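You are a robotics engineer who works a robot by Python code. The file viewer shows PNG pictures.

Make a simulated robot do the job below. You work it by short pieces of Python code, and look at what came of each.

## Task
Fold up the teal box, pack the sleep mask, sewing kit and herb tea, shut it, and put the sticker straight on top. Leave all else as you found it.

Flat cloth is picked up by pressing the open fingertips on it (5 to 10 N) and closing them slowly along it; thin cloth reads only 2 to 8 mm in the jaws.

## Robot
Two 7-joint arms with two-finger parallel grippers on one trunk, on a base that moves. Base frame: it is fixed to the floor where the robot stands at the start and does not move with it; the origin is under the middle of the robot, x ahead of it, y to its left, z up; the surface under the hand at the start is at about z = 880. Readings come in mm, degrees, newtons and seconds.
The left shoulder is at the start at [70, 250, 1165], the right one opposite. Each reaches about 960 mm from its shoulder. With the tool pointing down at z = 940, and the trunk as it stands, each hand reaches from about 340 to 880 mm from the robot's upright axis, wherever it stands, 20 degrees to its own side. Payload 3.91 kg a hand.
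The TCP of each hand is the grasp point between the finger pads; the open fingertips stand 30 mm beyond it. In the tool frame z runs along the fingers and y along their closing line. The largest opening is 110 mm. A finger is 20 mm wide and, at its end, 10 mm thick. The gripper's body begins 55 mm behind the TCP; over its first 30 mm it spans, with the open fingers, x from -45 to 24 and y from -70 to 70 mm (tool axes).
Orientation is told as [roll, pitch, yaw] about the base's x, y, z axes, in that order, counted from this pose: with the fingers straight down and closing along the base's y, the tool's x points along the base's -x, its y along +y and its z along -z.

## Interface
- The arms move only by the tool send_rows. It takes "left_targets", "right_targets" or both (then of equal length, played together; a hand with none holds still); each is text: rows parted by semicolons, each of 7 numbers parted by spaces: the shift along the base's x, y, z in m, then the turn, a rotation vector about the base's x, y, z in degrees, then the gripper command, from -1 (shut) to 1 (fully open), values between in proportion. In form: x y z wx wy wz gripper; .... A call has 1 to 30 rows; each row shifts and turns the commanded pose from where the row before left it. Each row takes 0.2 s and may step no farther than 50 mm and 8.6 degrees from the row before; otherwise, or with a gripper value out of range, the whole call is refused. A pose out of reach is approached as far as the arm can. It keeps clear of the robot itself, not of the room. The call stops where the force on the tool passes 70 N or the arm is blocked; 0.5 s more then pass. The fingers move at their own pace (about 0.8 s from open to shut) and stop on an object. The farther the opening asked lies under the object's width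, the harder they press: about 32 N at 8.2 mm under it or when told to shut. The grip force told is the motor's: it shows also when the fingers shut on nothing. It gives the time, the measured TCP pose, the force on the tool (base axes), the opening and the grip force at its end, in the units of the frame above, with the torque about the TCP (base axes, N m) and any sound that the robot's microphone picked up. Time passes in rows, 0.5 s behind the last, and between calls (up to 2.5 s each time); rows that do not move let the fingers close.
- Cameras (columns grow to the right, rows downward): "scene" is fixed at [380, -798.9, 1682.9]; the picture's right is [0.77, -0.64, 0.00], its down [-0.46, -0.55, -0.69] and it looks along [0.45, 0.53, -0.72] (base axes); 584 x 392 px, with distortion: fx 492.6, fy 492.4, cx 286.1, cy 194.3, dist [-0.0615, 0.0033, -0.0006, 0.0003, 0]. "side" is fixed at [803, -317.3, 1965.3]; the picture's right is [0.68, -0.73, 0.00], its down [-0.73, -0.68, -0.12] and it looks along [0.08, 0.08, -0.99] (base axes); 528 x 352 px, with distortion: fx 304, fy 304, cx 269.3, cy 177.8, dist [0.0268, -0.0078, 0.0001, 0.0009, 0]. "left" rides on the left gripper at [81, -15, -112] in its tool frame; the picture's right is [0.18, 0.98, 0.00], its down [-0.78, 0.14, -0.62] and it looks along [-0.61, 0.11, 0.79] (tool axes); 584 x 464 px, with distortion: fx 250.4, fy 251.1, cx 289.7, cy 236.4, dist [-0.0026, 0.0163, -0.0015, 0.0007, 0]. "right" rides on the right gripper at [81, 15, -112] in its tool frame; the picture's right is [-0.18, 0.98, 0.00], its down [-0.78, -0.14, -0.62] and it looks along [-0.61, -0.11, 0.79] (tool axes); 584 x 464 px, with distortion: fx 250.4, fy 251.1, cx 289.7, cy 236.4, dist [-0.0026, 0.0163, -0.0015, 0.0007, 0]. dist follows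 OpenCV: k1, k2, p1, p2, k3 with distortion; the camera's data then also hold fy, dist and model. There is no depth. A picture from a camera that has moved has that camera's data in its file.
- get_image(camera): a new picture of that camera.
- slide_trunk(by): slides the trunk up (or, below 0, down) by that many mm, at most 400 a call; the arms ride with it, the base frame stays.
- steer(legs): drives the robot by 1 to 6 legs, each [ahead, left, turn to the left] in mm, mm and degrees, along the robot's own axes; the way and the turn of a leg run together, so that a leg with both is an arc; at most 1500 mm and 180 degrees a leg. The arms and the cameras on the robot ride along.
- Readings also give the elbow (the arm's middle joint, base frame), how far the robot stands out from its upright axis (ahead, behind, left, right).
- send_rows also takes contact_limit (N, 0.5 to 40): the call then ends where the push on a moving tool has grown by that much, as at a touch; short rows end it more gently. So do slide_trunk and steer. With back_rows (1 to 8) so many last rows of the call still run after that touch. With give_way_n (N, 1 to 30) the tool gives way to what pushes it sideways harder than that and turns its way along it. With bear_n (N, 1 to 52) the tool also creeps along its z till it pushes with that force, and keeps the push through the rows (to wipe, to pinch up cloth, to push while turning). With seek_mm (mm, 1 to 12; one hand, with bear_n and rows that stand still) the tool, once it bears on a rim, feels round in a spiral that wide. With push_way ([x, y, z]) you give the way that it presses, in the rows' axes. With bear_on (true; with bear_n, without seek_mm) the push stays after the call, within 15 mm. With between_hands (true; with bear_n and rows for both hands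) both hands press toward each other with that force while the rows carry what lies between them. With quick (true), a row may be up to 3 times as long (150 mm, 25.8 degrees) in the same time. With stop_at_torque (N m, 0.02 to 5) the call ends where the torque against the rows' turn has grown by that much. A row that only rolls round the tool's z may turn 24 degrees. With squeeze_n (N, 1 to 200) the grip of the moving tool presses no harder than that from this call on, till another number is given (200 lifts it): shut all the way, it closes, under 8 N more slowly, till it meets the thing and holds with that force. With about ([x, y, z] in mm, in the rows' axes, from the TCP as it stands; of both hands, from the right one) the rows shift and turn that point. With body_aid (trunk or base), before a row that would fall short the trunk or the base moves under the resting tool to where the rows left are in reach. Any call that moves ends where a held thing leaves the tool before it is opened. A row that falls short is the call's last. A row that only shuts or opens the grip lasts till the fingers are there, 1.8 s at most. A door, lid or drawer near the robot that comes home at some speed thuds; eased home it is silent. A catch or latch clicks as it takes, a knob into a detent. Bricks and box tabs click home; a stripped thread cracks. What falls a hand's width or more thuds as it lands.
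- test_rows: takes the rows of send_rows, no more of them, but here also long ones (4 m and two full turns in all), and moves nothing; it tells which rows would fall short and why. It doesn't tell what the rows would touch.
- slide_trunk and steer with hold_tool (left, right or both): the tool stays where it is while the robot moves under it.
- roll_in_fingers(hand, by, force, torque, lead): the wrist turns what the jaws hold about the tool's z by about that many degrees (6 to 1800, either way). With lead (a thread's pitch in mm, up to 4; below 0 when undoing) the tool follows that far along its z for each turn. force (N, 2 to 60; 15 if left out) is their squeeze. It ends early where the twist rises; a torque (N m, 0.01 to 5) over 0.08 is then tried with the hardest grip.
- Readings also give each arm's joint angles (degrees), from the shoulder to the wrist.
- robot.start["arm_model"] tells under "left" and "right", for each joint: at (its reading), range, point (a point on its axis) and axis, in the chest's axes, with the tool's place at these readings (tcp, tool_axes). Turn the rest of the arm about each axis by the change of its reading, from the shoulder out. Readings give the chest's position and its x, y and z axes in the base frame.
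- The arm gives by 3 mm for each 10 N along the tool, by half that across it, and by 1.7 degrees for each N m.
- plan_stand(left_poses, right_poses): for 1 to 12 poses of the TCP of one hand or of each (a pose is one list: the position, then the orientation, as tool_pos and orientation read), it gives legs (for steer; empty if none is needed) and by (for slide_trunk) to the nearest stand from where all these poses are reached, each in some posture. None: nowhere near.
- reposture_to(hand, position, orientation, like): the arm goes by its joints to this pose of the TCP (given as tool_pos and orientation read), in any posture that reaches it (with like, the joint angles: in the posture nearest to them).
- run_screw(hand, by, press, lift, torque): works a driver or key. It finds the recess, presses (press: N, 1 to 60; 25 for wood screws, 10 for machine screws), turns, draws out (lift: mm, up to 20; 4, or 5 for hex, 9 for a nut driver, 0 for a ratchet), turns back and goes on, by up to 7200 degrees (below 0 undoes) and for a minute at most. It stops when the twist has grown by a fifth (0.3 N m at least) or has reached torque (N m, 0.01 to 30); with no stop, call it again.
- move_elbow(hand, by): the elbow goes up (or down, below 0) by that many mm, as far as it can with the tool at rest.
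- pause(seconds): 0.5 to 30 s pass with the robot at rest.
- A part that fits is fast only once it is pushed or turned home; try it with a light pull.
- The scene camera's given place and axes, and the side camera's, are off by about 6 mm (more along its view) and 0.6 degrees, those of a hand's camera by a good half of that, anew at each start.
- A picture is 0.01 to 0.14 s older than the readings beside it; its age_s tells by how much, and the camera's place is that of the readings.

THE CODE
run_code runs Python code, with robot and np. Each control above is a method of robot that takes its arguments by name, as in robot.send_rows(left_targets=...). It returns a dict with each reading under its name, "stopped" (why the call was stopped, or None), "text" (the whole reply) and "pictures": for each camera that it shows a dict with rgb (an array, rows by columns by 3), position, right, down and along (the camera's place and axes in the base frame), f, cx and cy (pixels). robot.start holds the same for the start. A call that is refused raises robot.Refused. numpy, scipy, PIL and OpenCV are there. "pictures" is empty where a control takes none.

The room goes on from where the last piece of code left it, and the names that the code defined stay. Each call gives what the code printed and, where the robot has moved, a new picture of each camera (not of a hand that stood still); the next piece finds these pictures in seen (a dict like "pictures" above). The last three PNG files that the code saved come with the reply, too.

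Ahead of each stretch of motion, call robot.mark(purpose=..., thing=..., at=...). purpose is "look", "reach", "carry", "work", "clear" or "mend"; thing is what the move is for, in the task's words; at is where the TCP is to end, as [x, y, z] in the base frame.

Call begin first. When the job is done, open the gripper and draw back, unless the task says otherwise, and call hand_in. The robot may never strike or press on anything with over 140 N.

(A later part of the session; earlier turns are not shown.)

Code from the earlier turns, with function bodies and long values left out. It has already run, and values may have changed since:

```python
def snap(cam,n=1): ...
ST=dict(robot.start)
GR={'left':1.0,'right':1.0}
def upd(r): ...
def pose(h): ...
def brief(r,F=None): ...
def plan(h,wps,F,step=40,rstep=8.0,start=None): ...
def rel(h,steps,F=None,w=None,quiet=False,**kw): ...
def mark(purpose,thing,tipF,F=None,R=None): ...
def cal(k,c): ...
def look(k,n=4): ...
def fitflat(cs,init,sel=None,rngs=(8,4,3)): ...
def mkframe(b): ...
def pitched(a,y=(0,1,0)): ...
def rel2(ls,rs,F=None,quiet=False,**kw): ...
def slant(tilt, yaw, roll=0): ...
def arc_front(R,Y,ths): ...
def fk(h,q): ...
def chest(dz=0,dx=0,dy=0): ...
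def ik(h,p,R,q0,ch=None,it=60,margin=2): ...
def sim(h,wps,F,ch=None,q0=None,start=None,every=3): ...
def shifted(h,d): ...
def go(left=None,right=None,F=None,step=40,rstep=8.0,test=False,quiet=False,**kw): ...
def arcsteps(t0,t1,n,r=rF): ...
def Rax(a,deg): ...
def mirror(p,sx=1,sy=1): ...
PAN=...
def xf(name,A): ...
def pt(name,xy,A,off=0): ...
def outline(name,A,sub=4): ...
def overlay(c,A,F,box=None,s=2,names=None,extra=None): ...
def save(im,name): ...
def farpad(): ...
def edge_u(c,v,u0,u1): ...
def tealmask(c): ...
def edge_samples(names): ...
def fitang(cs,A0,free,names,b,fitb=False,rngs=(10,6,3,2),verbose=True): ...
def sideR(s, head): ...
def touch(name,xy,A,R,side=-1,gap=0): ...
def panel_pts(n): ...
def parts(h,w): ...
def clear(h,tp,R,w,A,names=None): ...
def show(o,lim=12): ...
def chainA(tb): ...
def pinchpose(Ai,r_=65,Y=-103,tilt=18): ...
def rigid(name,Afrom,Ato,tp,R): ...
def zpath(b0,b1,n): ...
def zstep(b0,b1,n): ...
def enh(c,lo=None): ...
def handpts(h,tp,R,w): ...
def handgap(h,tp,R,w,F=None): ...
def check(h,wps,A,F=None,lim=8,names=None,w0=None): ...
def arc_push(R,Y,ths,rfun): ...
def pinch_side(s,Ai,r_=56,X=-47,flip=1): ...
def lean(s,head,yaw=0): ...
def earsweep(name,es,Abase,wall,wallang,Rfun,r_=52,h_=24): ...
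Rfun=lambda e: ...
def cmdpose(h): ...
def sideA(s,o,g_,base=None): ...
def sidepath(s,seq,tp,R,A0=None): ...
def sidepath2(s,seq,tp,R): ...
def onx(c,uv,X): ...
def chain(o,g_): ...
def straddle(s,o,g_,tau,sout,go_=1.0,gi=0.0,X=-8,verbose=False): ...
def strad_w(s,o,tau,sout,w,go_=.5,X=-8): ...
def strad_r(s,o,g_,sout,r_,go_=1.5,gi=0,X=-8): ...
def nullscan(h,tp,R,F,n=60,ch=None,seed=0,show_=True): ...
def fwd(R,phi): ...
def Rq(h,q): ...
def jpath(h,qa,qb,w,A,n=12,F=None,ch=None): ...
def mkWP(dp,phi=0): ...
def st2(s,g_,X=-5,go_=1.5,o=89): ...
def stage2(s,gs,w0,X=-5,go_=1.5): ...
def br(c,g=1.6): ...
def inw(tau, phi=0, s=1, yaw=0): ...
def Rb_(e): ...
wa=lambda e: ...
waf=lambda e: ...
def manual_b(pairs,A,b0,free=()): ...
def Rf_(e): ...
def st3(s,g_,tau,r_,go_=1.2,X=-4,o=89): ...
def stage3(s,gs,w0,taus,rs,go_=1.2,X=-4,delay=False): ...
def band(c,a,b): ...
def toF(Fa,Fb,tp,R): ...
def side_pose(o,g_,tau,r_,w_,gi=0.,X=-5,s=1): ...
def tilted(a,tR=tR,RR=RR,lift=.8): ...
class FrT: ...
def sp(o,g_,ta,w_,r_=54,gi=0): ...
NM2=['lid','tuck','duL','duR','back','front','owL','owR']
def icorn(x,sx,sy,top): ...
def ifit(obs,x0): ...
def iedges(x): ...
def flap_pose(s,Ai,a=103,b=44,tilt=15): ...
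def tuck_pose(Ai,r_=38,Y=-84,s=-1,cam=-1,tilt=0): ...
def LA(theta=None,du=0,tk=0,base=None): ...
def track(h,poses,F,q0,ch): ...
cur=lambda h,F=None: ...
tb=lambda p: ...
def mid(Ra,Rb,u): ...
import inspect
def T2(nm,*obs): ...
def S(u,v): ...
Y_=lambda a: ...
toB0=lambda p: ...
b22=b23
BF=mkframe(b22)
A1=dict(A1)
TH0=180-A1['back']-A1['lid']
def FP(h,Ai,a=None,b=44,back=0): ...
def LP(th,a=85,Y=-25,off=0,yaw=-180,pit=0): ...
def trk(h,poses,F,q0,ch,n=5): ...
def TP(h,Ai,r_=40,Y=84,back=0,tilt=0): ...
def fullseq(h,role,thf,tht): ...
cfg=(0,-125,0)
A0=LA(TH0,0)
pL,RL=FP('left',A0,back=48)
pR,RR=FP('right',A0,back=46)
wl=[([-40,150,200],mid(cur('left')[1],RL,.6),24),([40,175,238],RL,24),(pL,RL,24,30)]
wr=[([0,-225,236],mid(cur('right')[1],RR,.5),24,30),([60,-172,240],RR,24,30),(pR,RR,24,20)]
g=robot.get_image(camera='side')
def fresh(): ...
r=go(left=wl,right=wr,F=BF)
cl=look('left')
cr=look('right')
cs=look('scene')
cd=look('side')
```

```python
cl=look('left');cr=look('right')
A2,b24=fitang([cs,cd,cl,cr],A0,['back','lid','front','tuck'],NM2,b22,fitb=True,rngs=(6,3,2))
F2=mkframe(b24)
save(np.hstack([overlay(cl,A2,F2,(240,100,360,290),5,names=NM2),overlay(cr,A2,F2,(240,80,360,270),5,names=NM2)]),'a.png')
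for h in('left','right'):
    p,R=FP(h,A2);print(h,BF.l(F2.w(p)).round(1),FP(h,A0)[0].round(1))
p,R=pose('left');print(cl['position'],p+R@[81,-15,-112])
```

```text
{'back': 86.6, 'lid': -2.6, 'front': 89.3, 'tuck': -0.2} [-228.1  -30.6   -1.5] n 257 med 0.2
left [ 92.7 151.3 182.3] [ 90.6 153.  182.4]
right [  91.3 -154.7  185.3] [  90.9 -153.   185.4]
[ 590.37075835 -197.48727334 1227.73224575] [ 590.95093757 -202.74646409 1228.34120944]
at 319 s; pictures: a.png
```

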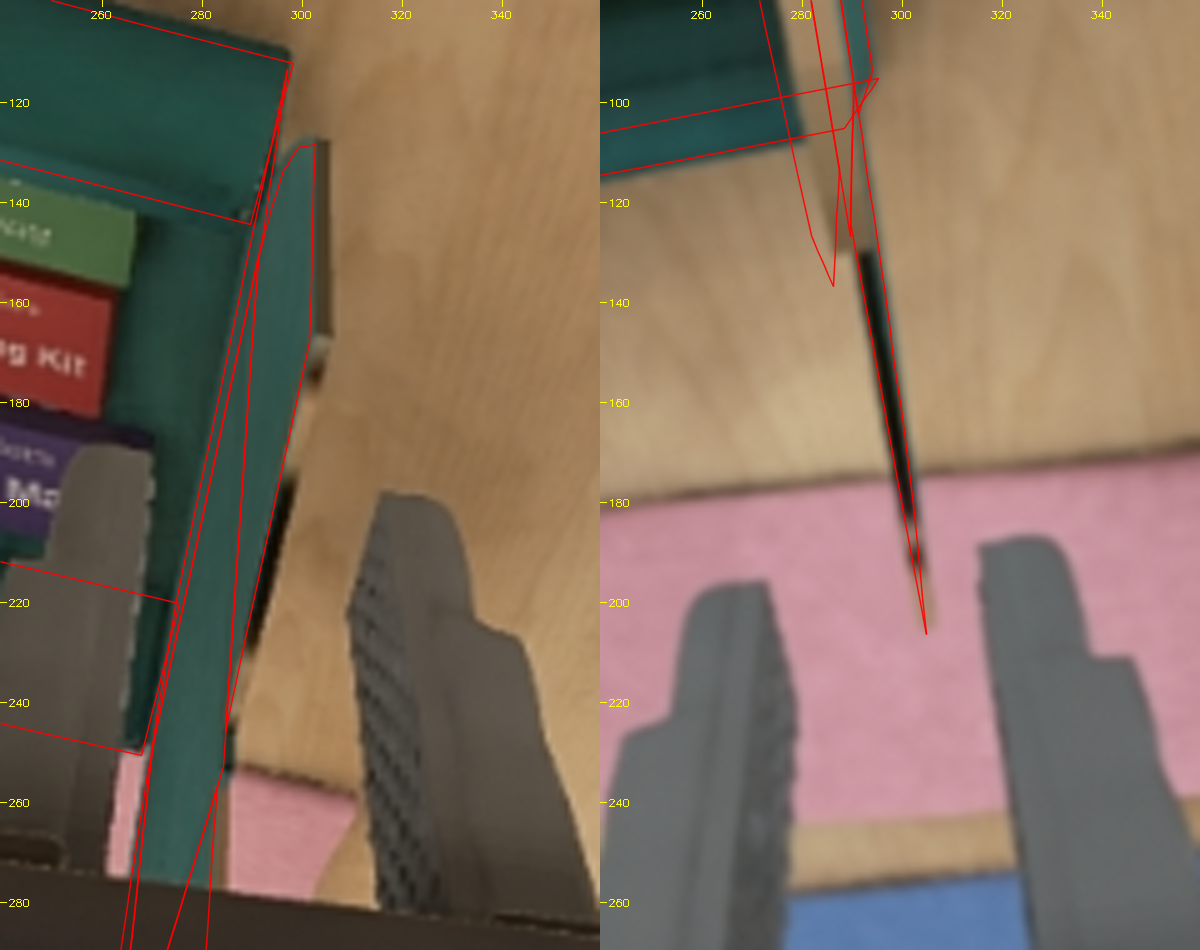

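```python
b22=np.array([b24[0],b24[1],-1.6]);BF=mkframe(b22);A1.update(back=86.6,lid=-2.7,front=88.5);TH0=180-A1['back']-A1['lid'];A0=LA(TH0,0)
W={h:[(FP(h,A0,back=k)[0],FP(h,A0)[1],24) for k in(34,22,10,0)] for h in('left','right')}
r=go(left=W['left'],right=W['right'],F=BF)
print(FP('left',A0)[0].round(1),FP('right',A0)[0].round(1))
```

```text
t 321.0 stopped: None
  left tip [ 91.9 152.7 180.7] z-axis [-0.1  -0.26 -0.96] y-axis [ 0.99 -0.   -0.1 ] F [ 1.1 -0.5  0. ] w 23.6 gf 0.1 q [82, 6, -74, 42, 88, -90, -56] elb [-216.  395.  380.]
  right tip [  92.4 -154.3  186.2] z-axis [-0.11  0.07 -0.99] y-axis [ 0.99  0.   -0.11] F [ 0.7 -1.   1.3] w 24.4 gf 0.1 q [80, 27, -71, 52, -100, 100, -66] elb [-235. -299.  373.]
  | left joints allow a turn about the tool's z of: [110.0, -230.0]
  | right joints allow a turn about the tool's z of: [240.0, -100.0]
  | robot x, y, heading: [-121.0, -520.0, 12.5]
  | stops so far: 3, the hardest at 73 N
[ 91.8 153.  182.3] [  92.1 -153.   185.3]
at 321 s; pictures: scene, right, left, side
```

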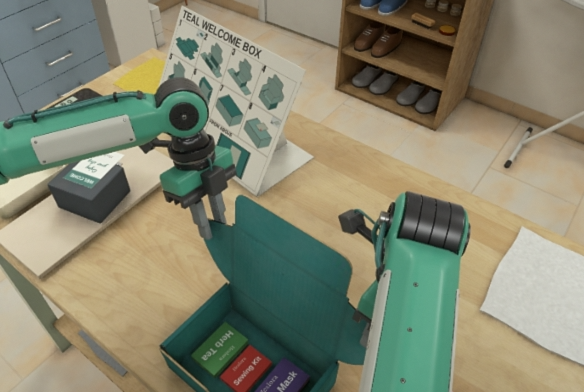

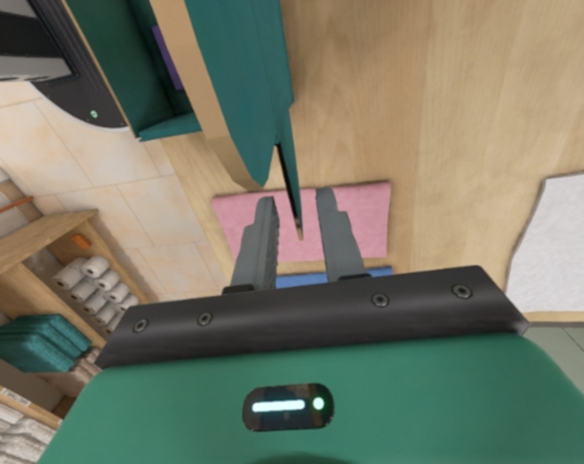

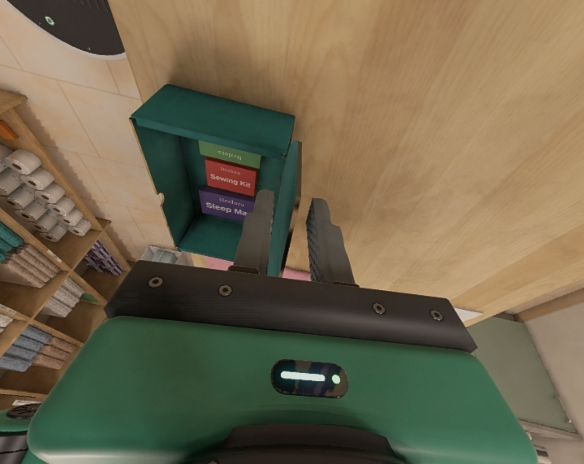

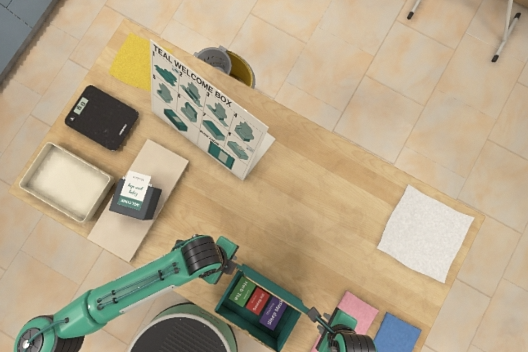

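```python
for h in GR: GR[h]=-1
r=upd(robot.send_rows(left_targets='0 0 0 0 0 0 -1',right_targets='0 0 0 0 0 0 -1',squeeze_n=200));brief(r,BF)
ATT={}
for h,n in(('left','duL'),('right','duR')):
    Q,t=xf(n,A0);p,R=cur(h);ATT[h]=(n,Q.T@(p-t),Q.T@R);print(h,ATT[h][1].round(1))
def HP(h,Ai):
    n,p,R=ATT[h];Q,t=xf(n,Ai);return Q@p+t,Q@R
def both(states,**kw):
    W={h:[HP(h,LA(*s))+(None,) for s in states] for h in('left','right')}
    assert len(plan('left',W['left'],BF))==len(states)==len(plan('right',W['right'],BF))
    if not go(left=W['left'],right=W['right'],F=BF,test=True): return
    r=go(left=W['left'],right=W['right'],F=BF,**kw)
    for h in W: print(h,'aim',W[h][-1][0].round(1),'M',(np.array(r[h+'_moment'])@BF.R).round(2))
    return r
if ST['left_width']<5 and ST['right_width']<5:
    mark('work','teal box (dust flaps)',HP('left',LA(90,103))[0],BF,HP('left',LA(90,103))[1])
    r=both([(TH0,d) for d in np.linspace(0,56,9)[1:]])
```

```text
t 321.5 stopped: None
  left tip [ 91.6 152.6 180.6] z-axis [-0.1  -0.26 -0.96] y-axis [ 0.99 -0.   -0.1 ] F [-0.5 -1.3  0.1] w 1.8 gf 32.2 q [82, 6, -74, 42, 88, -90, -56] elb [-211.  395.  382.]
  right tip [  92.  -154.3  186.1] z-axis [-0.11  0.07 -0.99] y-axis [ 0.99  0.   -0.11] F [-1.6  0.9  1. ] w 1.5 gf 32.0 q [80, 27, -71, 52, -100, 100, -66] elb [-235. -299.  373.]
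  | left joints allow a turn about the tool's z of: [110.0, -230.0]
  | right joints allow a turn about the tool's z of: [240.0, -100.0]
  | robot x, y, heading: [-121.0, -520.0, 12.5]
  | stops so far: 3, the hardest at 73 N
left [2.563e+02 1.526e+02 1.000e-01]
right [ 261.8 -154.3    0.3]
8 rows: every row is in reach
t 323.7 stopped: None
  left tip [ 56.4 132.6 184.9] z-axis [ 0.11 -0.14 -0.98] y-axis [ 0.57  0.82 -0.05] F [ 0.1 -1.9 -0.5] w 1.8 gf 32.5 q [80, 13, -76, 67, 76, -86, 17] elb [-227.  439.  367.]
  right tip [  52.6 -133.1  190.5] z-axis [-0.05  0.04 -1.  ] y-axis [ 0.56 -0.83 -0.06] F [0.5 0.2 0.4] w 1.5 gf 31.8 q [77, 33, -69, 69, -102, 100, 1] elb [-255. -332.  361.]
  | left joints allow a turn about the tool's z of: [190.0, -160.0]
  | right joints allow a turn about the tool's z of: [180.0, -170.0]
  | robot x, y, heading: [-121.0, -520.0, 12.5]
  | stops so far: 3, the hardest at 73 N
left aim [ 55.6 133.3 184.4] M [ 0.09  0.03 -0.18]
right aim [  54.8 -134.1  190. ] M [ 0.06 -0.07  0.1 ]
at 324 s; pictures: scene, right, left, side
```

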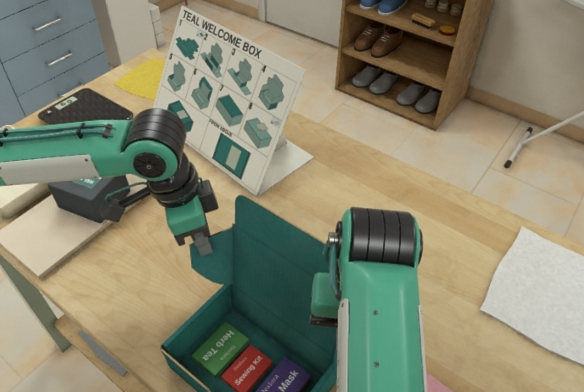

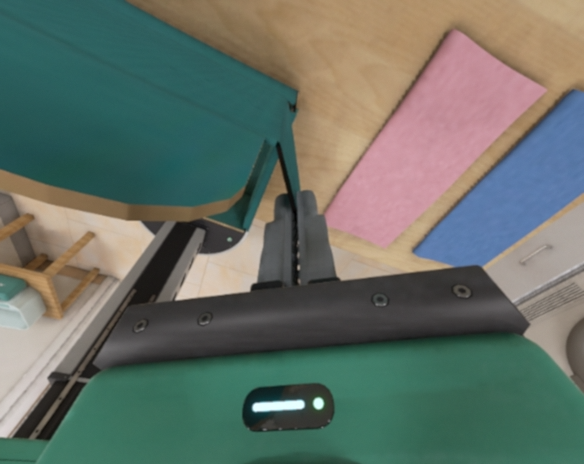

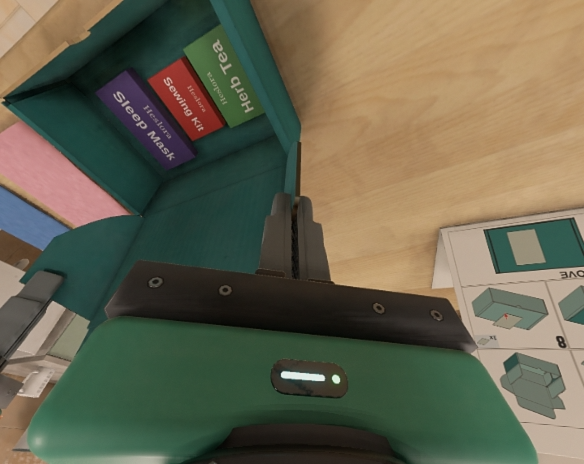

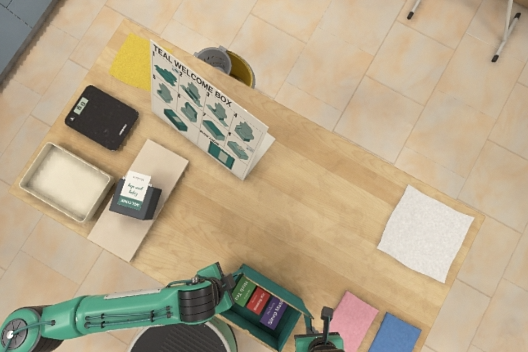

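```python
r=both([(TH0,63),(TH0,70),(95.5,77),(95,84),(94,91),(92,97),(88,102),(82,103),(76,103)])
cl=look('left');cs=look('scene');cr=look('right')
Ax=LA(76,103)
save(overlay(cl,Ax,BF,(0,0,500,330),2.5,names=NM2+['stL','stR']),'a.png');save(overlay(cs,Ax,BF,(140,170,400,392),4,names=NM2+['stL','stR']),'b.png')
```

```text
9 rows: every row is in reach
t 325.9 stopped: None
  left tip [ 15.   98.5 168.6] z-axis [ 0.48  0.06 -0.88] y-axis [-0.21  0.98 -0.05] F [-1.3 -6.3  2.3] w 1.9 gf 32.2 q [78, 12, -84, 87, 50, -88, 86] elb [-224.  435.  348.]
  right tip [ 12.9 -97.2 172.2] z-axis [ 0.31 -0.01 -0.95] y-axis [-0.2  -0.98 -0.06] F [-0.5  4.7  0. ] w 1.6 gf 31.5 q [70, 40, -68, 96, -120, 90, 64] elb [-295. -374.  324.]
  | left joints allow a turn about the tool's z of: [270.0, -130.0]
  | right joints allow a turn about the tool's z of: [140.0, -240.0]
  | robot x, y, heading: [-121.0, -520.0, 12.5]
  | stops so far: 3, the hardest at 73 N
left aim [ 15.1  99.1 167.9] M [ 0.12 -0.07 -0.36]
right aim [ 12.3 -98.6 172.8] M [-0.06 -0.06  0.34]
at 326 s; pictures: scene, right, left, side, a.png, b.png
```

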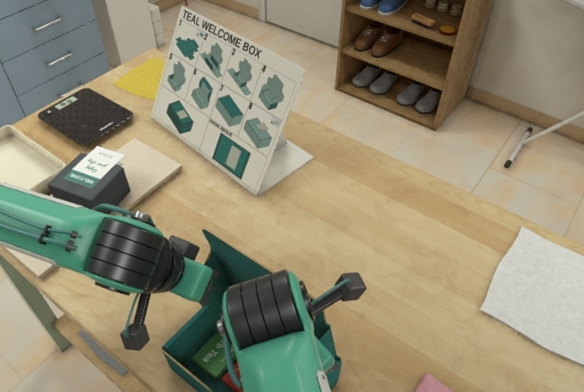

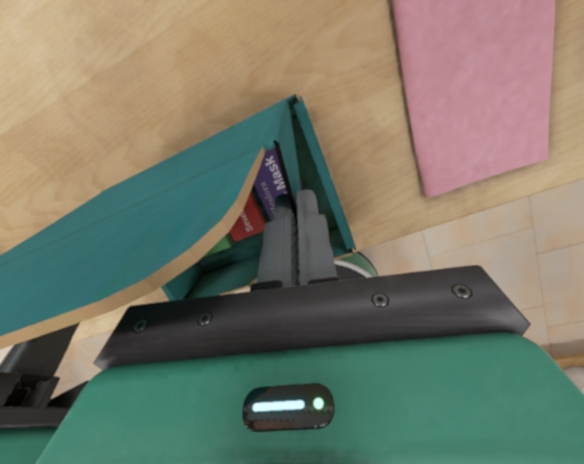

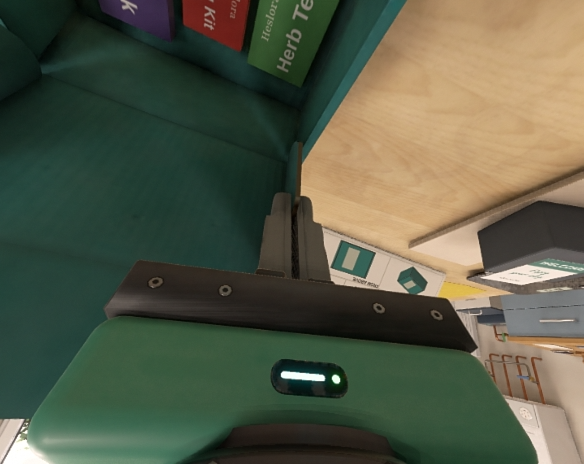

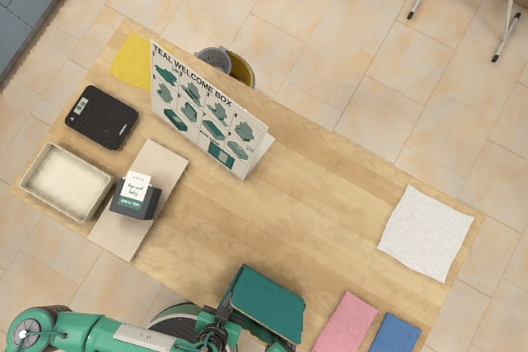

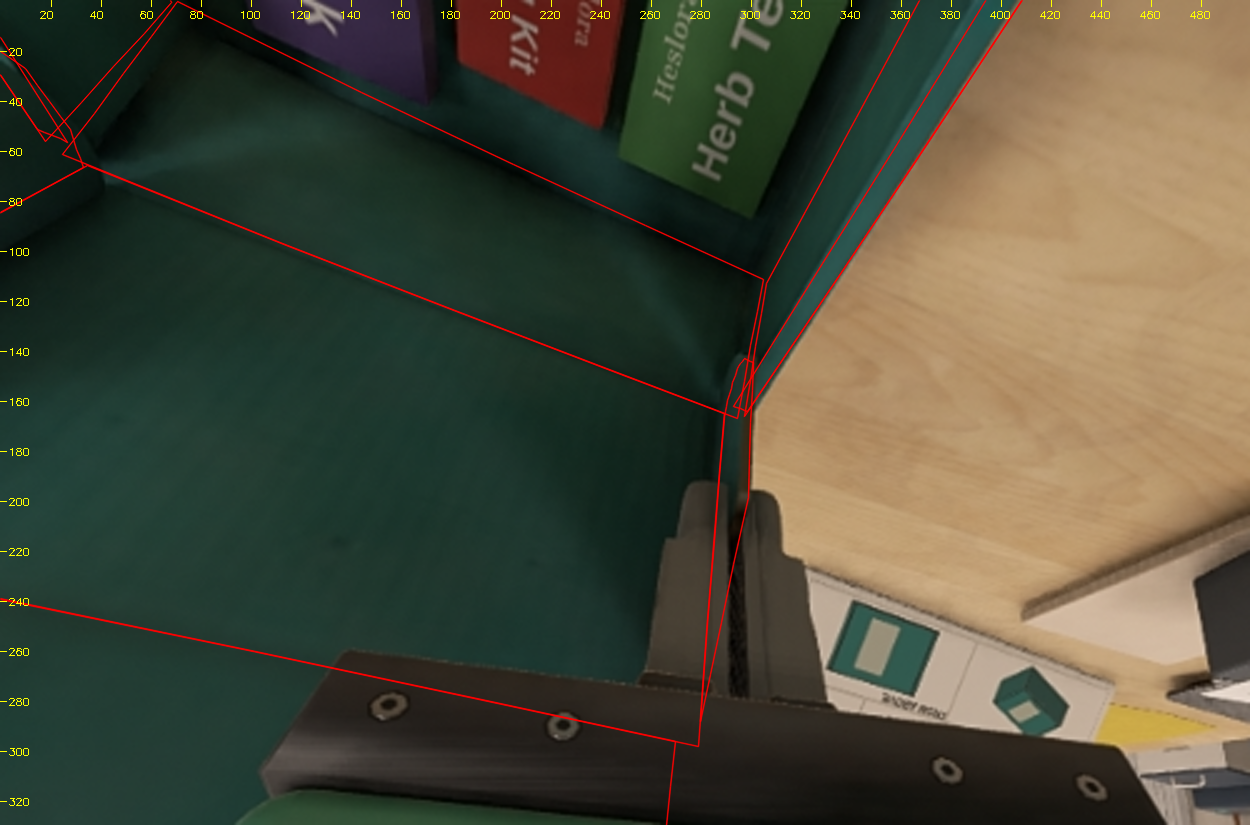

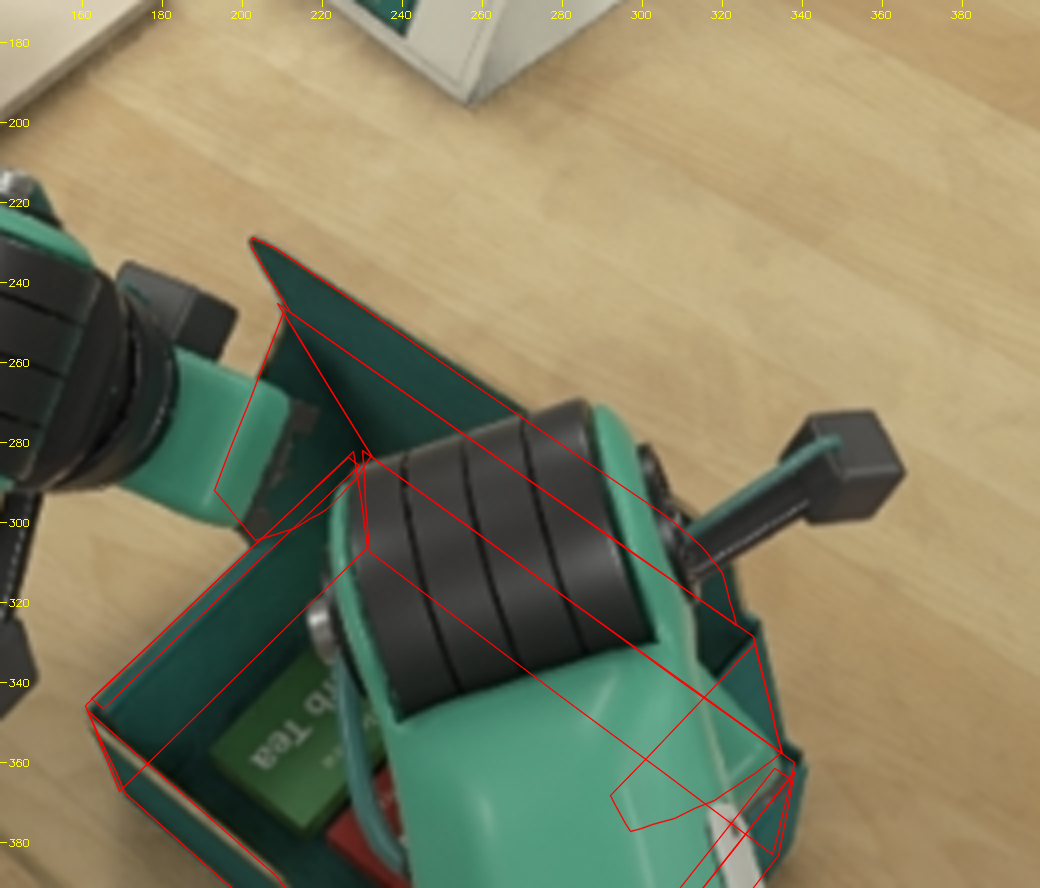

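```python
DY={'left':np.array([0,-1.3,0]),'right':np.array([0,1.3,0])}
def HP(h,Ai):
    n,p,R=ATT[h];Q,t=xf(n,Ai);return Q@p+t+DY[h],Q@R
mark('work','teal box (lid)',HP('left',LA(48,92))[0],BF,HP('left',LA(48,92))[1])
r=both([(72,103),(68,103),(64,103),(60,102),(56,100),(52,97),(48,93)],contact_limit=12)
cl=look('left');cs=look('scene');cr=look('right');cd=look('side')
Ax=LA(48,93)
save(overlay(cl,Ax,BF,(0,0,500,330),2.5,names=NM2+['stL','stR']),'a.png');save(overlay(cs,Ax,BF,(140,200,400,392),4,names=NM2+['stL','stR']),'b.png');save(overlay(cr,Ax,BF,(0,0,500,330),2.5,names=NM2+['stL','stR']),'c.png')
```

```text
7 rows: every row is in reach
t 329.9 stopped: None
  left tip [-20.  104.1 125.7] z-axis [ 0.84  0.03 -0.55] y-axis [-0.05  1.   -0.03] F [0.5 0.4 0.6] w 1.8 gf 32.3 q [74, 16, -100, 103, 14, -85, 101] elb [-239.  463.  320.]
  right tip [ -22.1 -104.5  128.5] z-axis [ 0.72  0.   -0.69] y-axis [-0.04 -1.   -0.04] F [-0.6  0.1 -1.8] w 1.5 gf 31.6 q [58, 50, -74, 117, -155, 72, 74] elb [-363. -430.  286.]
  | left joints allow a turn about the tool's z of: [320.0, -130.0]
  | right joints allow a turn about the tool's z of: [120.0, -290.0]
  | robot x, y, heading: [-121.0, -520.0, 12.5]
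  | stops so far: 3, the hardest at 73 N
left aim [-19.3 105.4 126. ] M [0.01 0.01 0.02]
right aim [ -24.1 -105.1  129. ] M [-0.04  0.11  0.1 ]
at 330 s; pictures: scene, right, left, side, a.png, b.png, c.png
```

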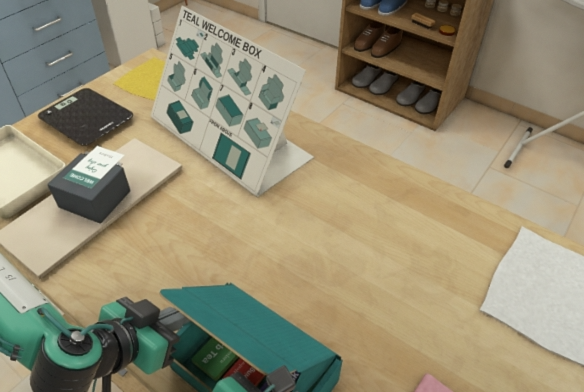

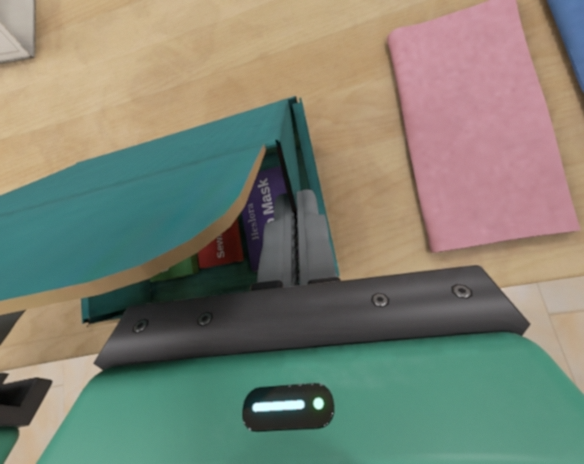

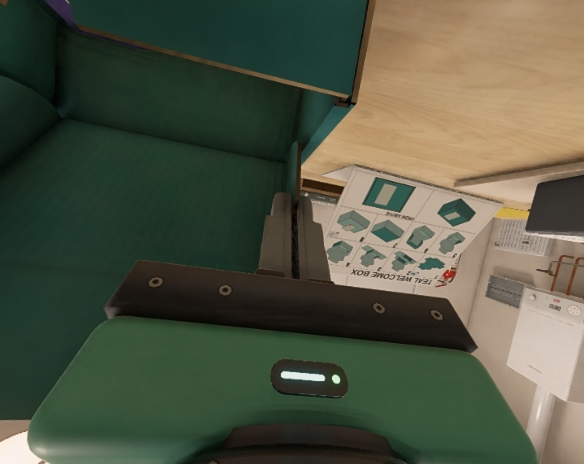

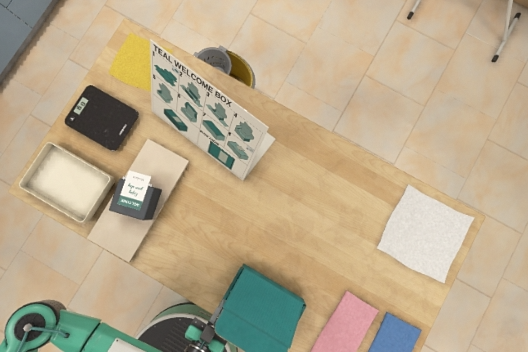

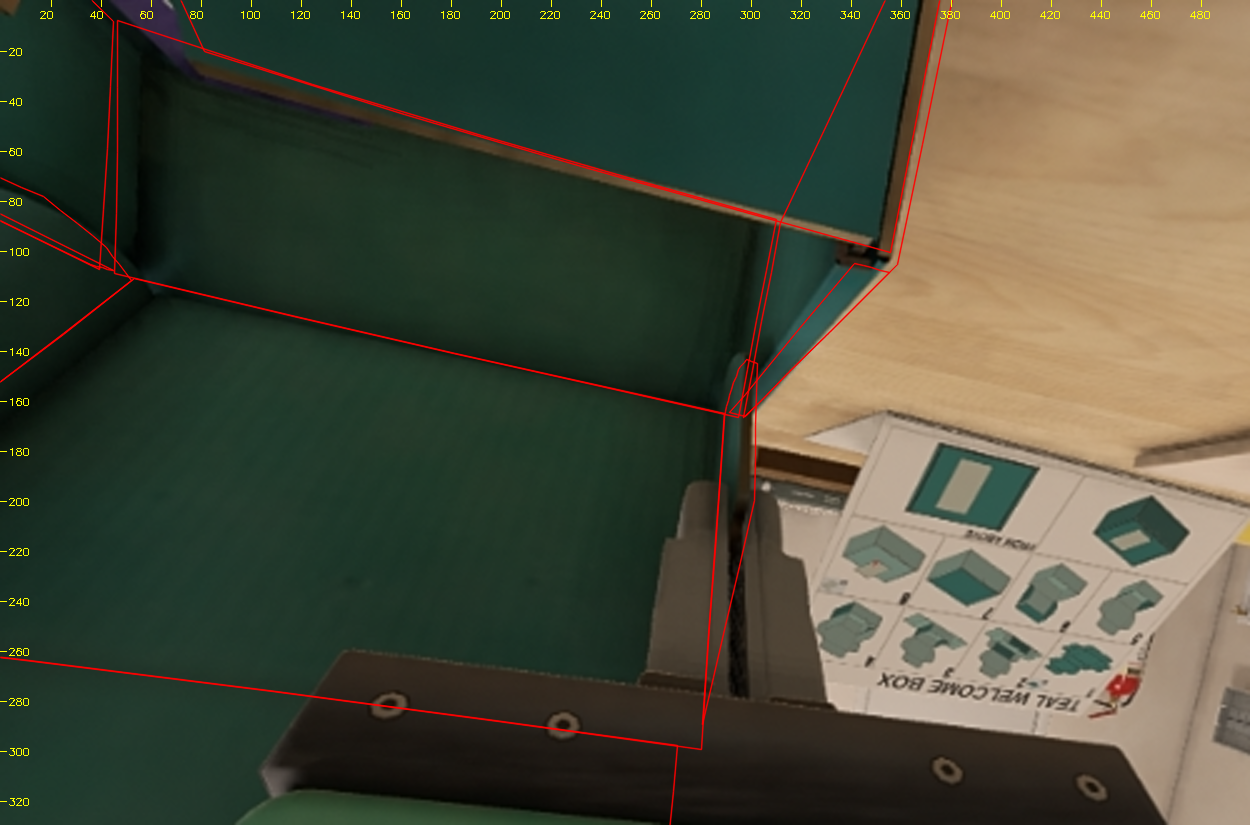

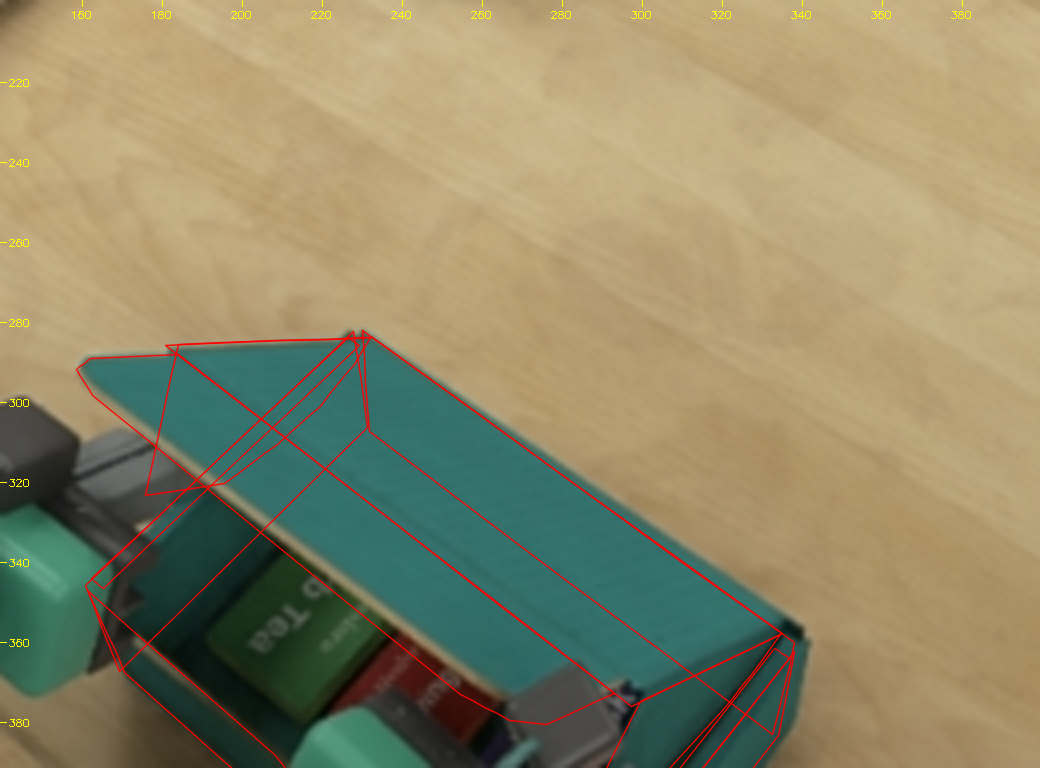

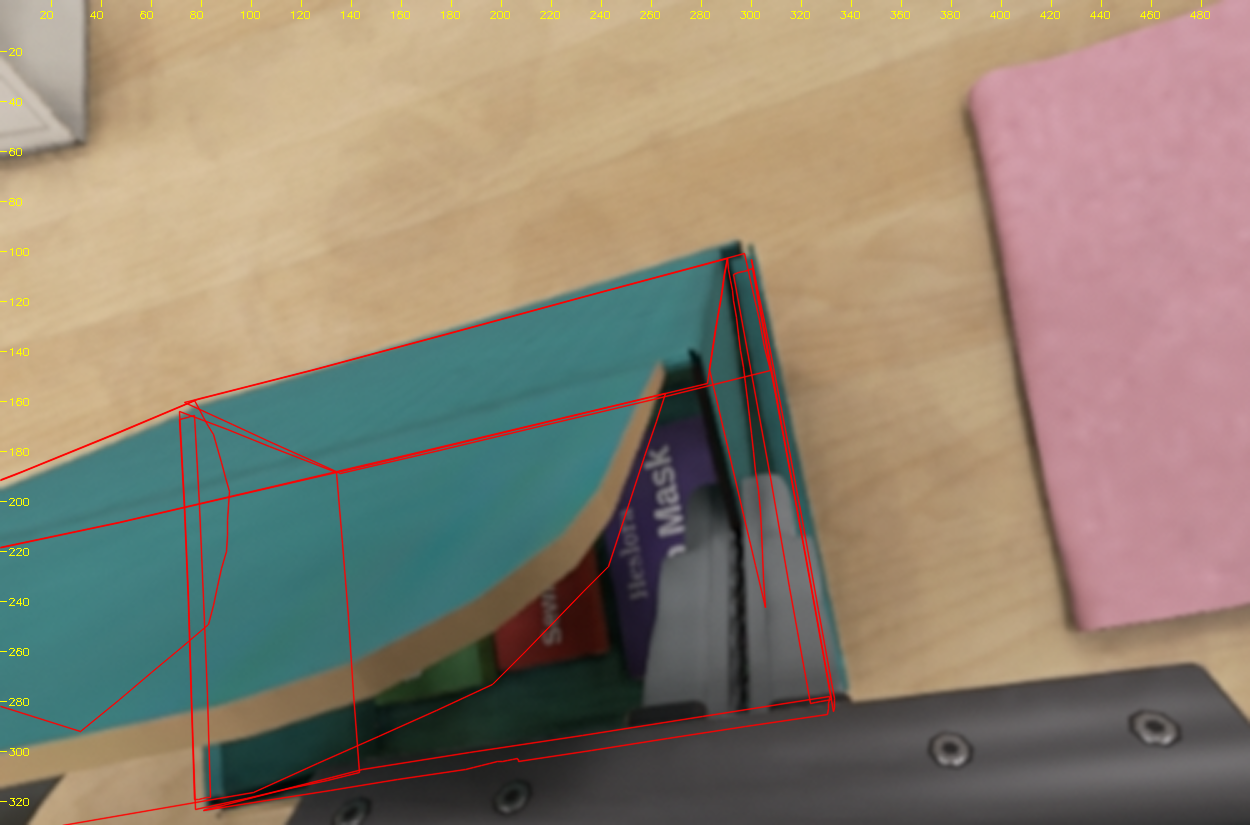

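```python
Ax=LA(48,93)
A3,b25=fitang([cs,cd,cr],Ax,['lid','tuck'],['lid','tuck','back','front','owL','owR'],b22,fitb=True,rngs=(6,4,3,2));print(180-A3['back']-A3['lid'])
F3=mkframe(b25)
pR,RR=cur('right')
pT,RT=TP('right',LA(34,91,0),r_=38,Y=84,back=42)
wr=[(pR,RR,13),(pR,RR,13),(pR-18*RR[:,2],RR,13),(pR-38*RR[:,2],RR,13),(pR-42*RR[:,2]+[0,-30,0],RR,13),(pR-42*RR[:,2]+[0,-62,0],mid(RR,RT,.05),24),([-68,-178,178],mid(RR,RT,.6),24),([-75,-150,184],mid(RR,RT,.95),24),(pT,RT,24,14)]
wl=[HP('left',LA(48,92))+(None,)]*6+[HP('left',LA(th,91))+(None,) for th in(46,44,42,40,38,36,34)]
check('right',wr[:6],LA(48,91),lim=10,names=[n for n in PAN if n!='duR'],w0=2);print('--');check('right',wr,LA(34,91),lim=10,names=['lid','tuck','owR','front'],w0=2)
print(len(plan('right',wr,BF)),go(left=wl,right=wr,F=BF,test=True))
sim('right',wr,BF);
```

```text
{'lid': 45.2, 'tuck': -3.0} [-2.266e+02 -3.400e+01 -1.000e-01] n 202 med 0.24
48.18339882576973
--
0 [ -22. -104.  129.] 13 body:-13(tuck) body2:6(tuck) f+:4(lid) f+up:3(lid) f-:2(lid) f-up:-6(tuck) zmin body 152 zf 121
1 [ -22. -104.  129.] 13 body:-13(tuck) body2:6(tuck) f+:4(lid) f+up:3(lid) f-:2(lid) f-up:-6(tuck) zmin body 152 zf 121
2 [ -35. -105.  141.] 13 body:-6(tuck) f+:3(lid) f+up:8(lid) f-:-1(tuck) f-up:-6(tuck) zmin body 165 zf 133
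3 [ -50. -105.  155.] 13 f+:3(lid) f+up:9(tuck) f-:-3(tuck) f-up:-6(tuck) zmin body 179 zf 147
21 rows: every row is in reach
21 True
0 [  57   50  -74  116 -155   71   74] err 0 tip [ -22. -104.  129.] elb [-362. -429.  286.] wrist(chest) [ 485. -224. -143.]
3 [  58   52  -73  122 -153   75   75] err 0 tip [ -50. -105.  155.] elb [-369. -439.  297.] wrist(chest) [ 458. -224. -117.]
6 [  58   65  -69  119 -133   59   68] err 0 tip [ -54. -168.  160.] elb [-430. -489.  335.] wrist(chest) [ 471. -323.  -96.]
9 [ 59  69 -66 111 -99  49  52] err 0 tip [ -60. -172.  168.] elb [-450. -501.  349.] wrist(chest) [ 504. -391.  -86.]
12 [ 54  69 -61 100 -65  52  33] err 0 tip [ -66. -177.  175.] elb [-454. -501.  340.] wrist(chest) [ 537. -454. -106.]
15 [ 49  64 -57  90 -41  61  24] err 0 tip [ -71. -167.  180.] elb [-443. -488.  310.] wrist(chest) [ 565. -487. -154.]
18 [ 43  58 -54  81 -23  71  23] err 0 tip [ -75. -150.  184.] elb [-429. -465.  270.] wrist(chest) [ 583. -490. -221.]
20 [ 42  55 -54  80 -21  70  24] err 0 tip [ -74. -126.  184.] elb [-421. -453.  255.] wrist(chest) [ 588. -467. -239.]
at 330 s; pictures: scene, side
```

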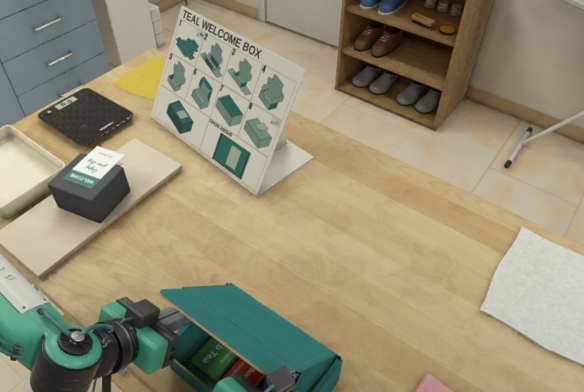

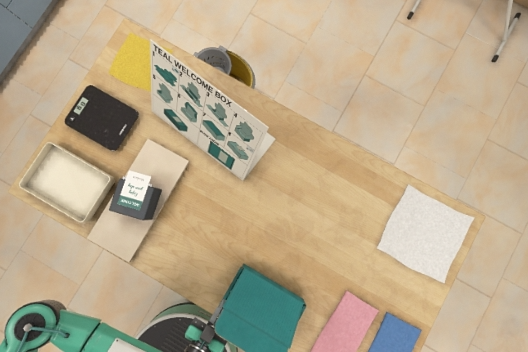

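```python
mark('reach','teal box (tuck flap)',TP('right',LA(34,91,0),r_=38)[0],BF,RT)
wr[-1]=(pT+[2,-5,0],RT,24,14)
wl=[HP('left',LA(48,92))+(None,)]*7+[HP('left',LA(th,91))+(None,) for th in(46,44,42,40,38,36,34)]
r=go(left=wl,right=wr,F=BF)
cl=look('left');cs=look('scene');cr=look('right');cd=look('side')
Ax=LA(34,91,-3)
A3,b25=fitang([cs,cd,cr],Ax,['lid','tuck'],['lid','tuck','back','front','owL','owR'],b25,fitb=True,rngs=(8,5,3,2));print(180-A3['back']-A3['lid'])
F3=mkframe(b25)
save(overlay(cs,A3,F3,(120,240,380,392),4,names=NM2+['stL','stR']),'b.png');save(overlay(cr,A3,F3,(0,0,584,330),2,names=NM2+['stL','stR']),'c.png')
```

```text
t 334.6 stopped: None
  left tip [-28.3 107.4 101.6] z-axis [ 0.94  0.   -0.33] y-axis [-0.01  1.   -0.01] F [ 0.4 -0.7  0.6] w 1.8 gf 32.5 q [70, 16, -108, 102, -6, -86, 108] elb [-249.  459.  291.]
  right tip [ -73.7 -130.8  186.2] z-axis [ 0.  1. -0.] y-axis [-0.56 -0.   -0.83] F [ 0.2  0.6 -1. ] w 23.8 gf 0.0 q [42, 56, -53, 81, -21, 70, 24] elb [-427. -459.  259.]
  | left joints allow a turn about the tool's z of: [320.0, -130.0]
  | right joints allow a turn about the tool's z of: [170.0, -220.0]
  | robot x, y, heading: [-121.0, -520.0, 12.5]
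  | stops so far: 3, the hardest at 73 N
{'lid': 59.0, 'tuck': -0.9} [-227.2  -32.2   -1.3] n 172 med 0.13
34.422464507083816
at 335 s; pictures: scene, right, left, side, b.png, c.png
```

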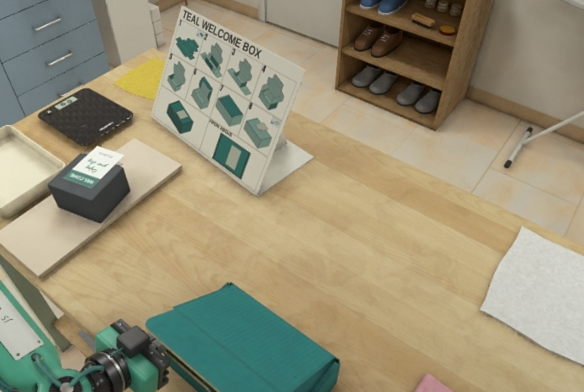

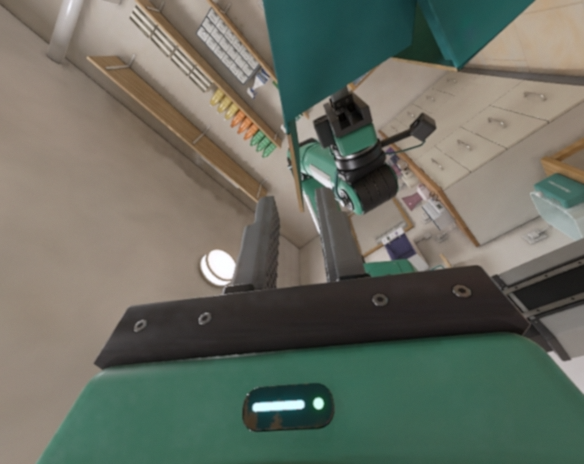

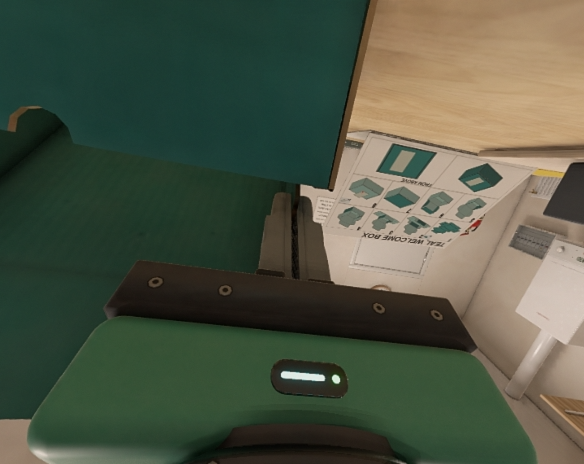

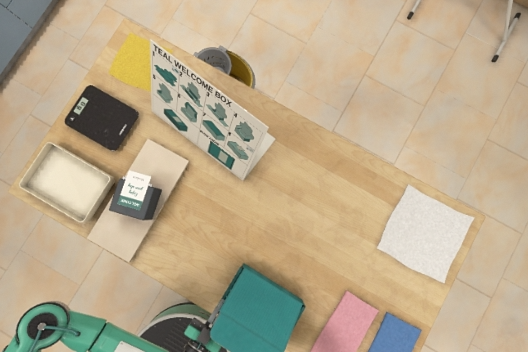

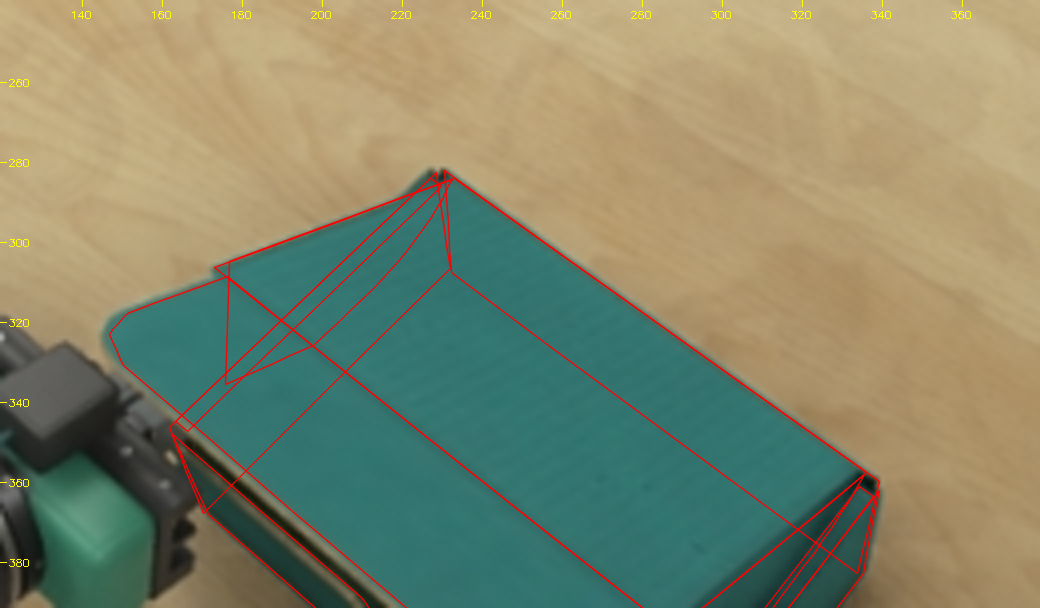

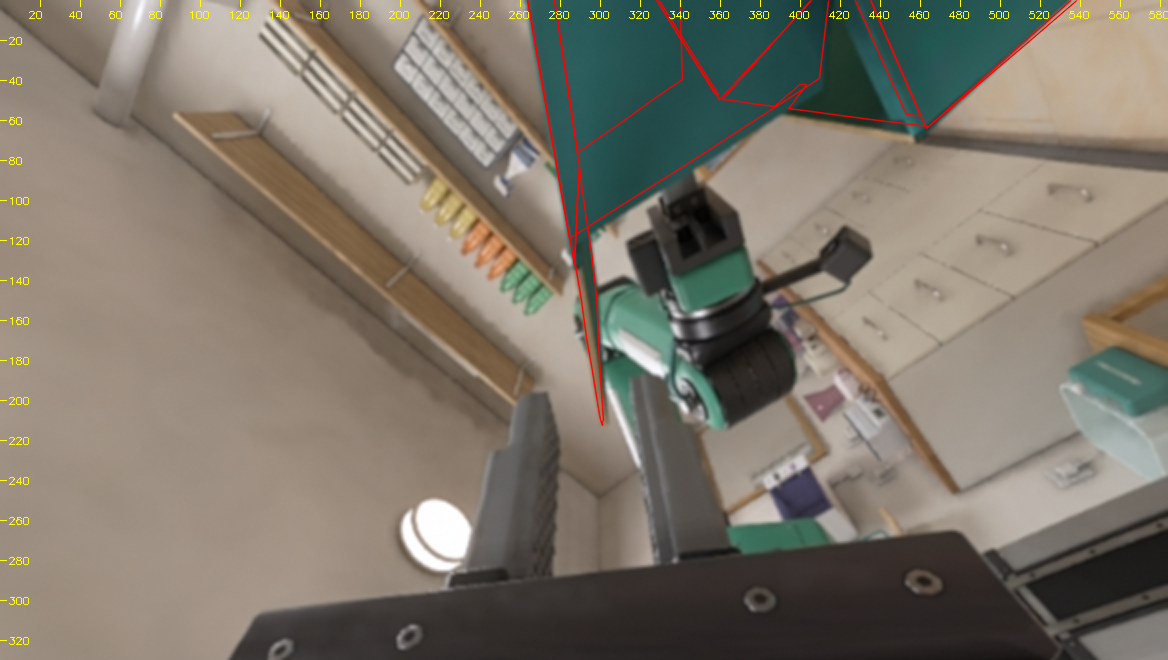

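```python
b22=b25;BF=mkframe(b22);TH1=180-A3['back']-A3['lid'];Ax=LA(TH1,88,A3['tuck'])
pT,RT=TP('right',Ax,r_=39,Y=86.5)
r=go(right=[(pT-24*RT[:,2],RT,24),(pT-10*RT[:,2],RT,24),(pT,RT,24)],F=BF);print(pT.round(1))
if np.linalg.norm(r['right_wrist_force'])<3:
    r=rel('right',[(0,0,0)],F=BF,w=0)
cr=look('right');cs=look('scene')
save(overlay(cr,Ax,BF,(200,0,500,300),4,names=NM2+['stL','stR']),'c.png')
```

```text
t 335.6 stopped: None
  left tip [-28.7 109.1 101.7] z-axis [ 0.94 -0.   -0.33] y-axis [-0.    1.   -0.01] F [-0.  -0.7  0. ] w 1.8 gf 31.9 q [70, 16, -108, 102, -6, -86, 108] elb [-247.  463.  291.]
  right tip [-72.6 -86.  185.4] z-axis [-0.  1. -0.] y-axis [-0.58 -0.   -0.81] F [-0.   0.3  0. ] w 23.8 gf 0.0 q [42, 53, -54, 84, -22, 66, 27] elb [-417. -439.  248.]
  | right joints allow a turn about the tool's z of: [180.0, -220.0]
  | robot x, y, heading: [-121.0, -520.0, 12.5]
  | stops so far: 3, the hardest at 73 N
[-73.4 -86.5 186.4]
t 336.1 stopped: None
  left tip [-28.7 109.  101.6] z-axis [ 0.94 -0.   -0.33] y-axis [ 0.    1.   -0.01] F [-0.4 -0.7  0.1] w 1.8 gf 32.3 q [70, 16, -108, 102, -6, -86, 108] elb [-247.  463.  291.]
  right tip [-74.3 -87.  186.2] z-axis [-0.  1. -0.] y-axis [-0.58 -0.   -0.81] F [0.8 0.4 0.1] w 1.7 gf 31.9 q [42, 53, -54, 84, -22, 66, 27] elb [-417. -439.  248.]
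  | right joints allow a turn about the tool's z of: [180.0, -220.0]
  | robot x, y, heading: [-121.0, -520.0, 12.5]
  | stops so far: 3, the hardest at 73 N
at 336 s; pictures: scene, right, side, c.png
```

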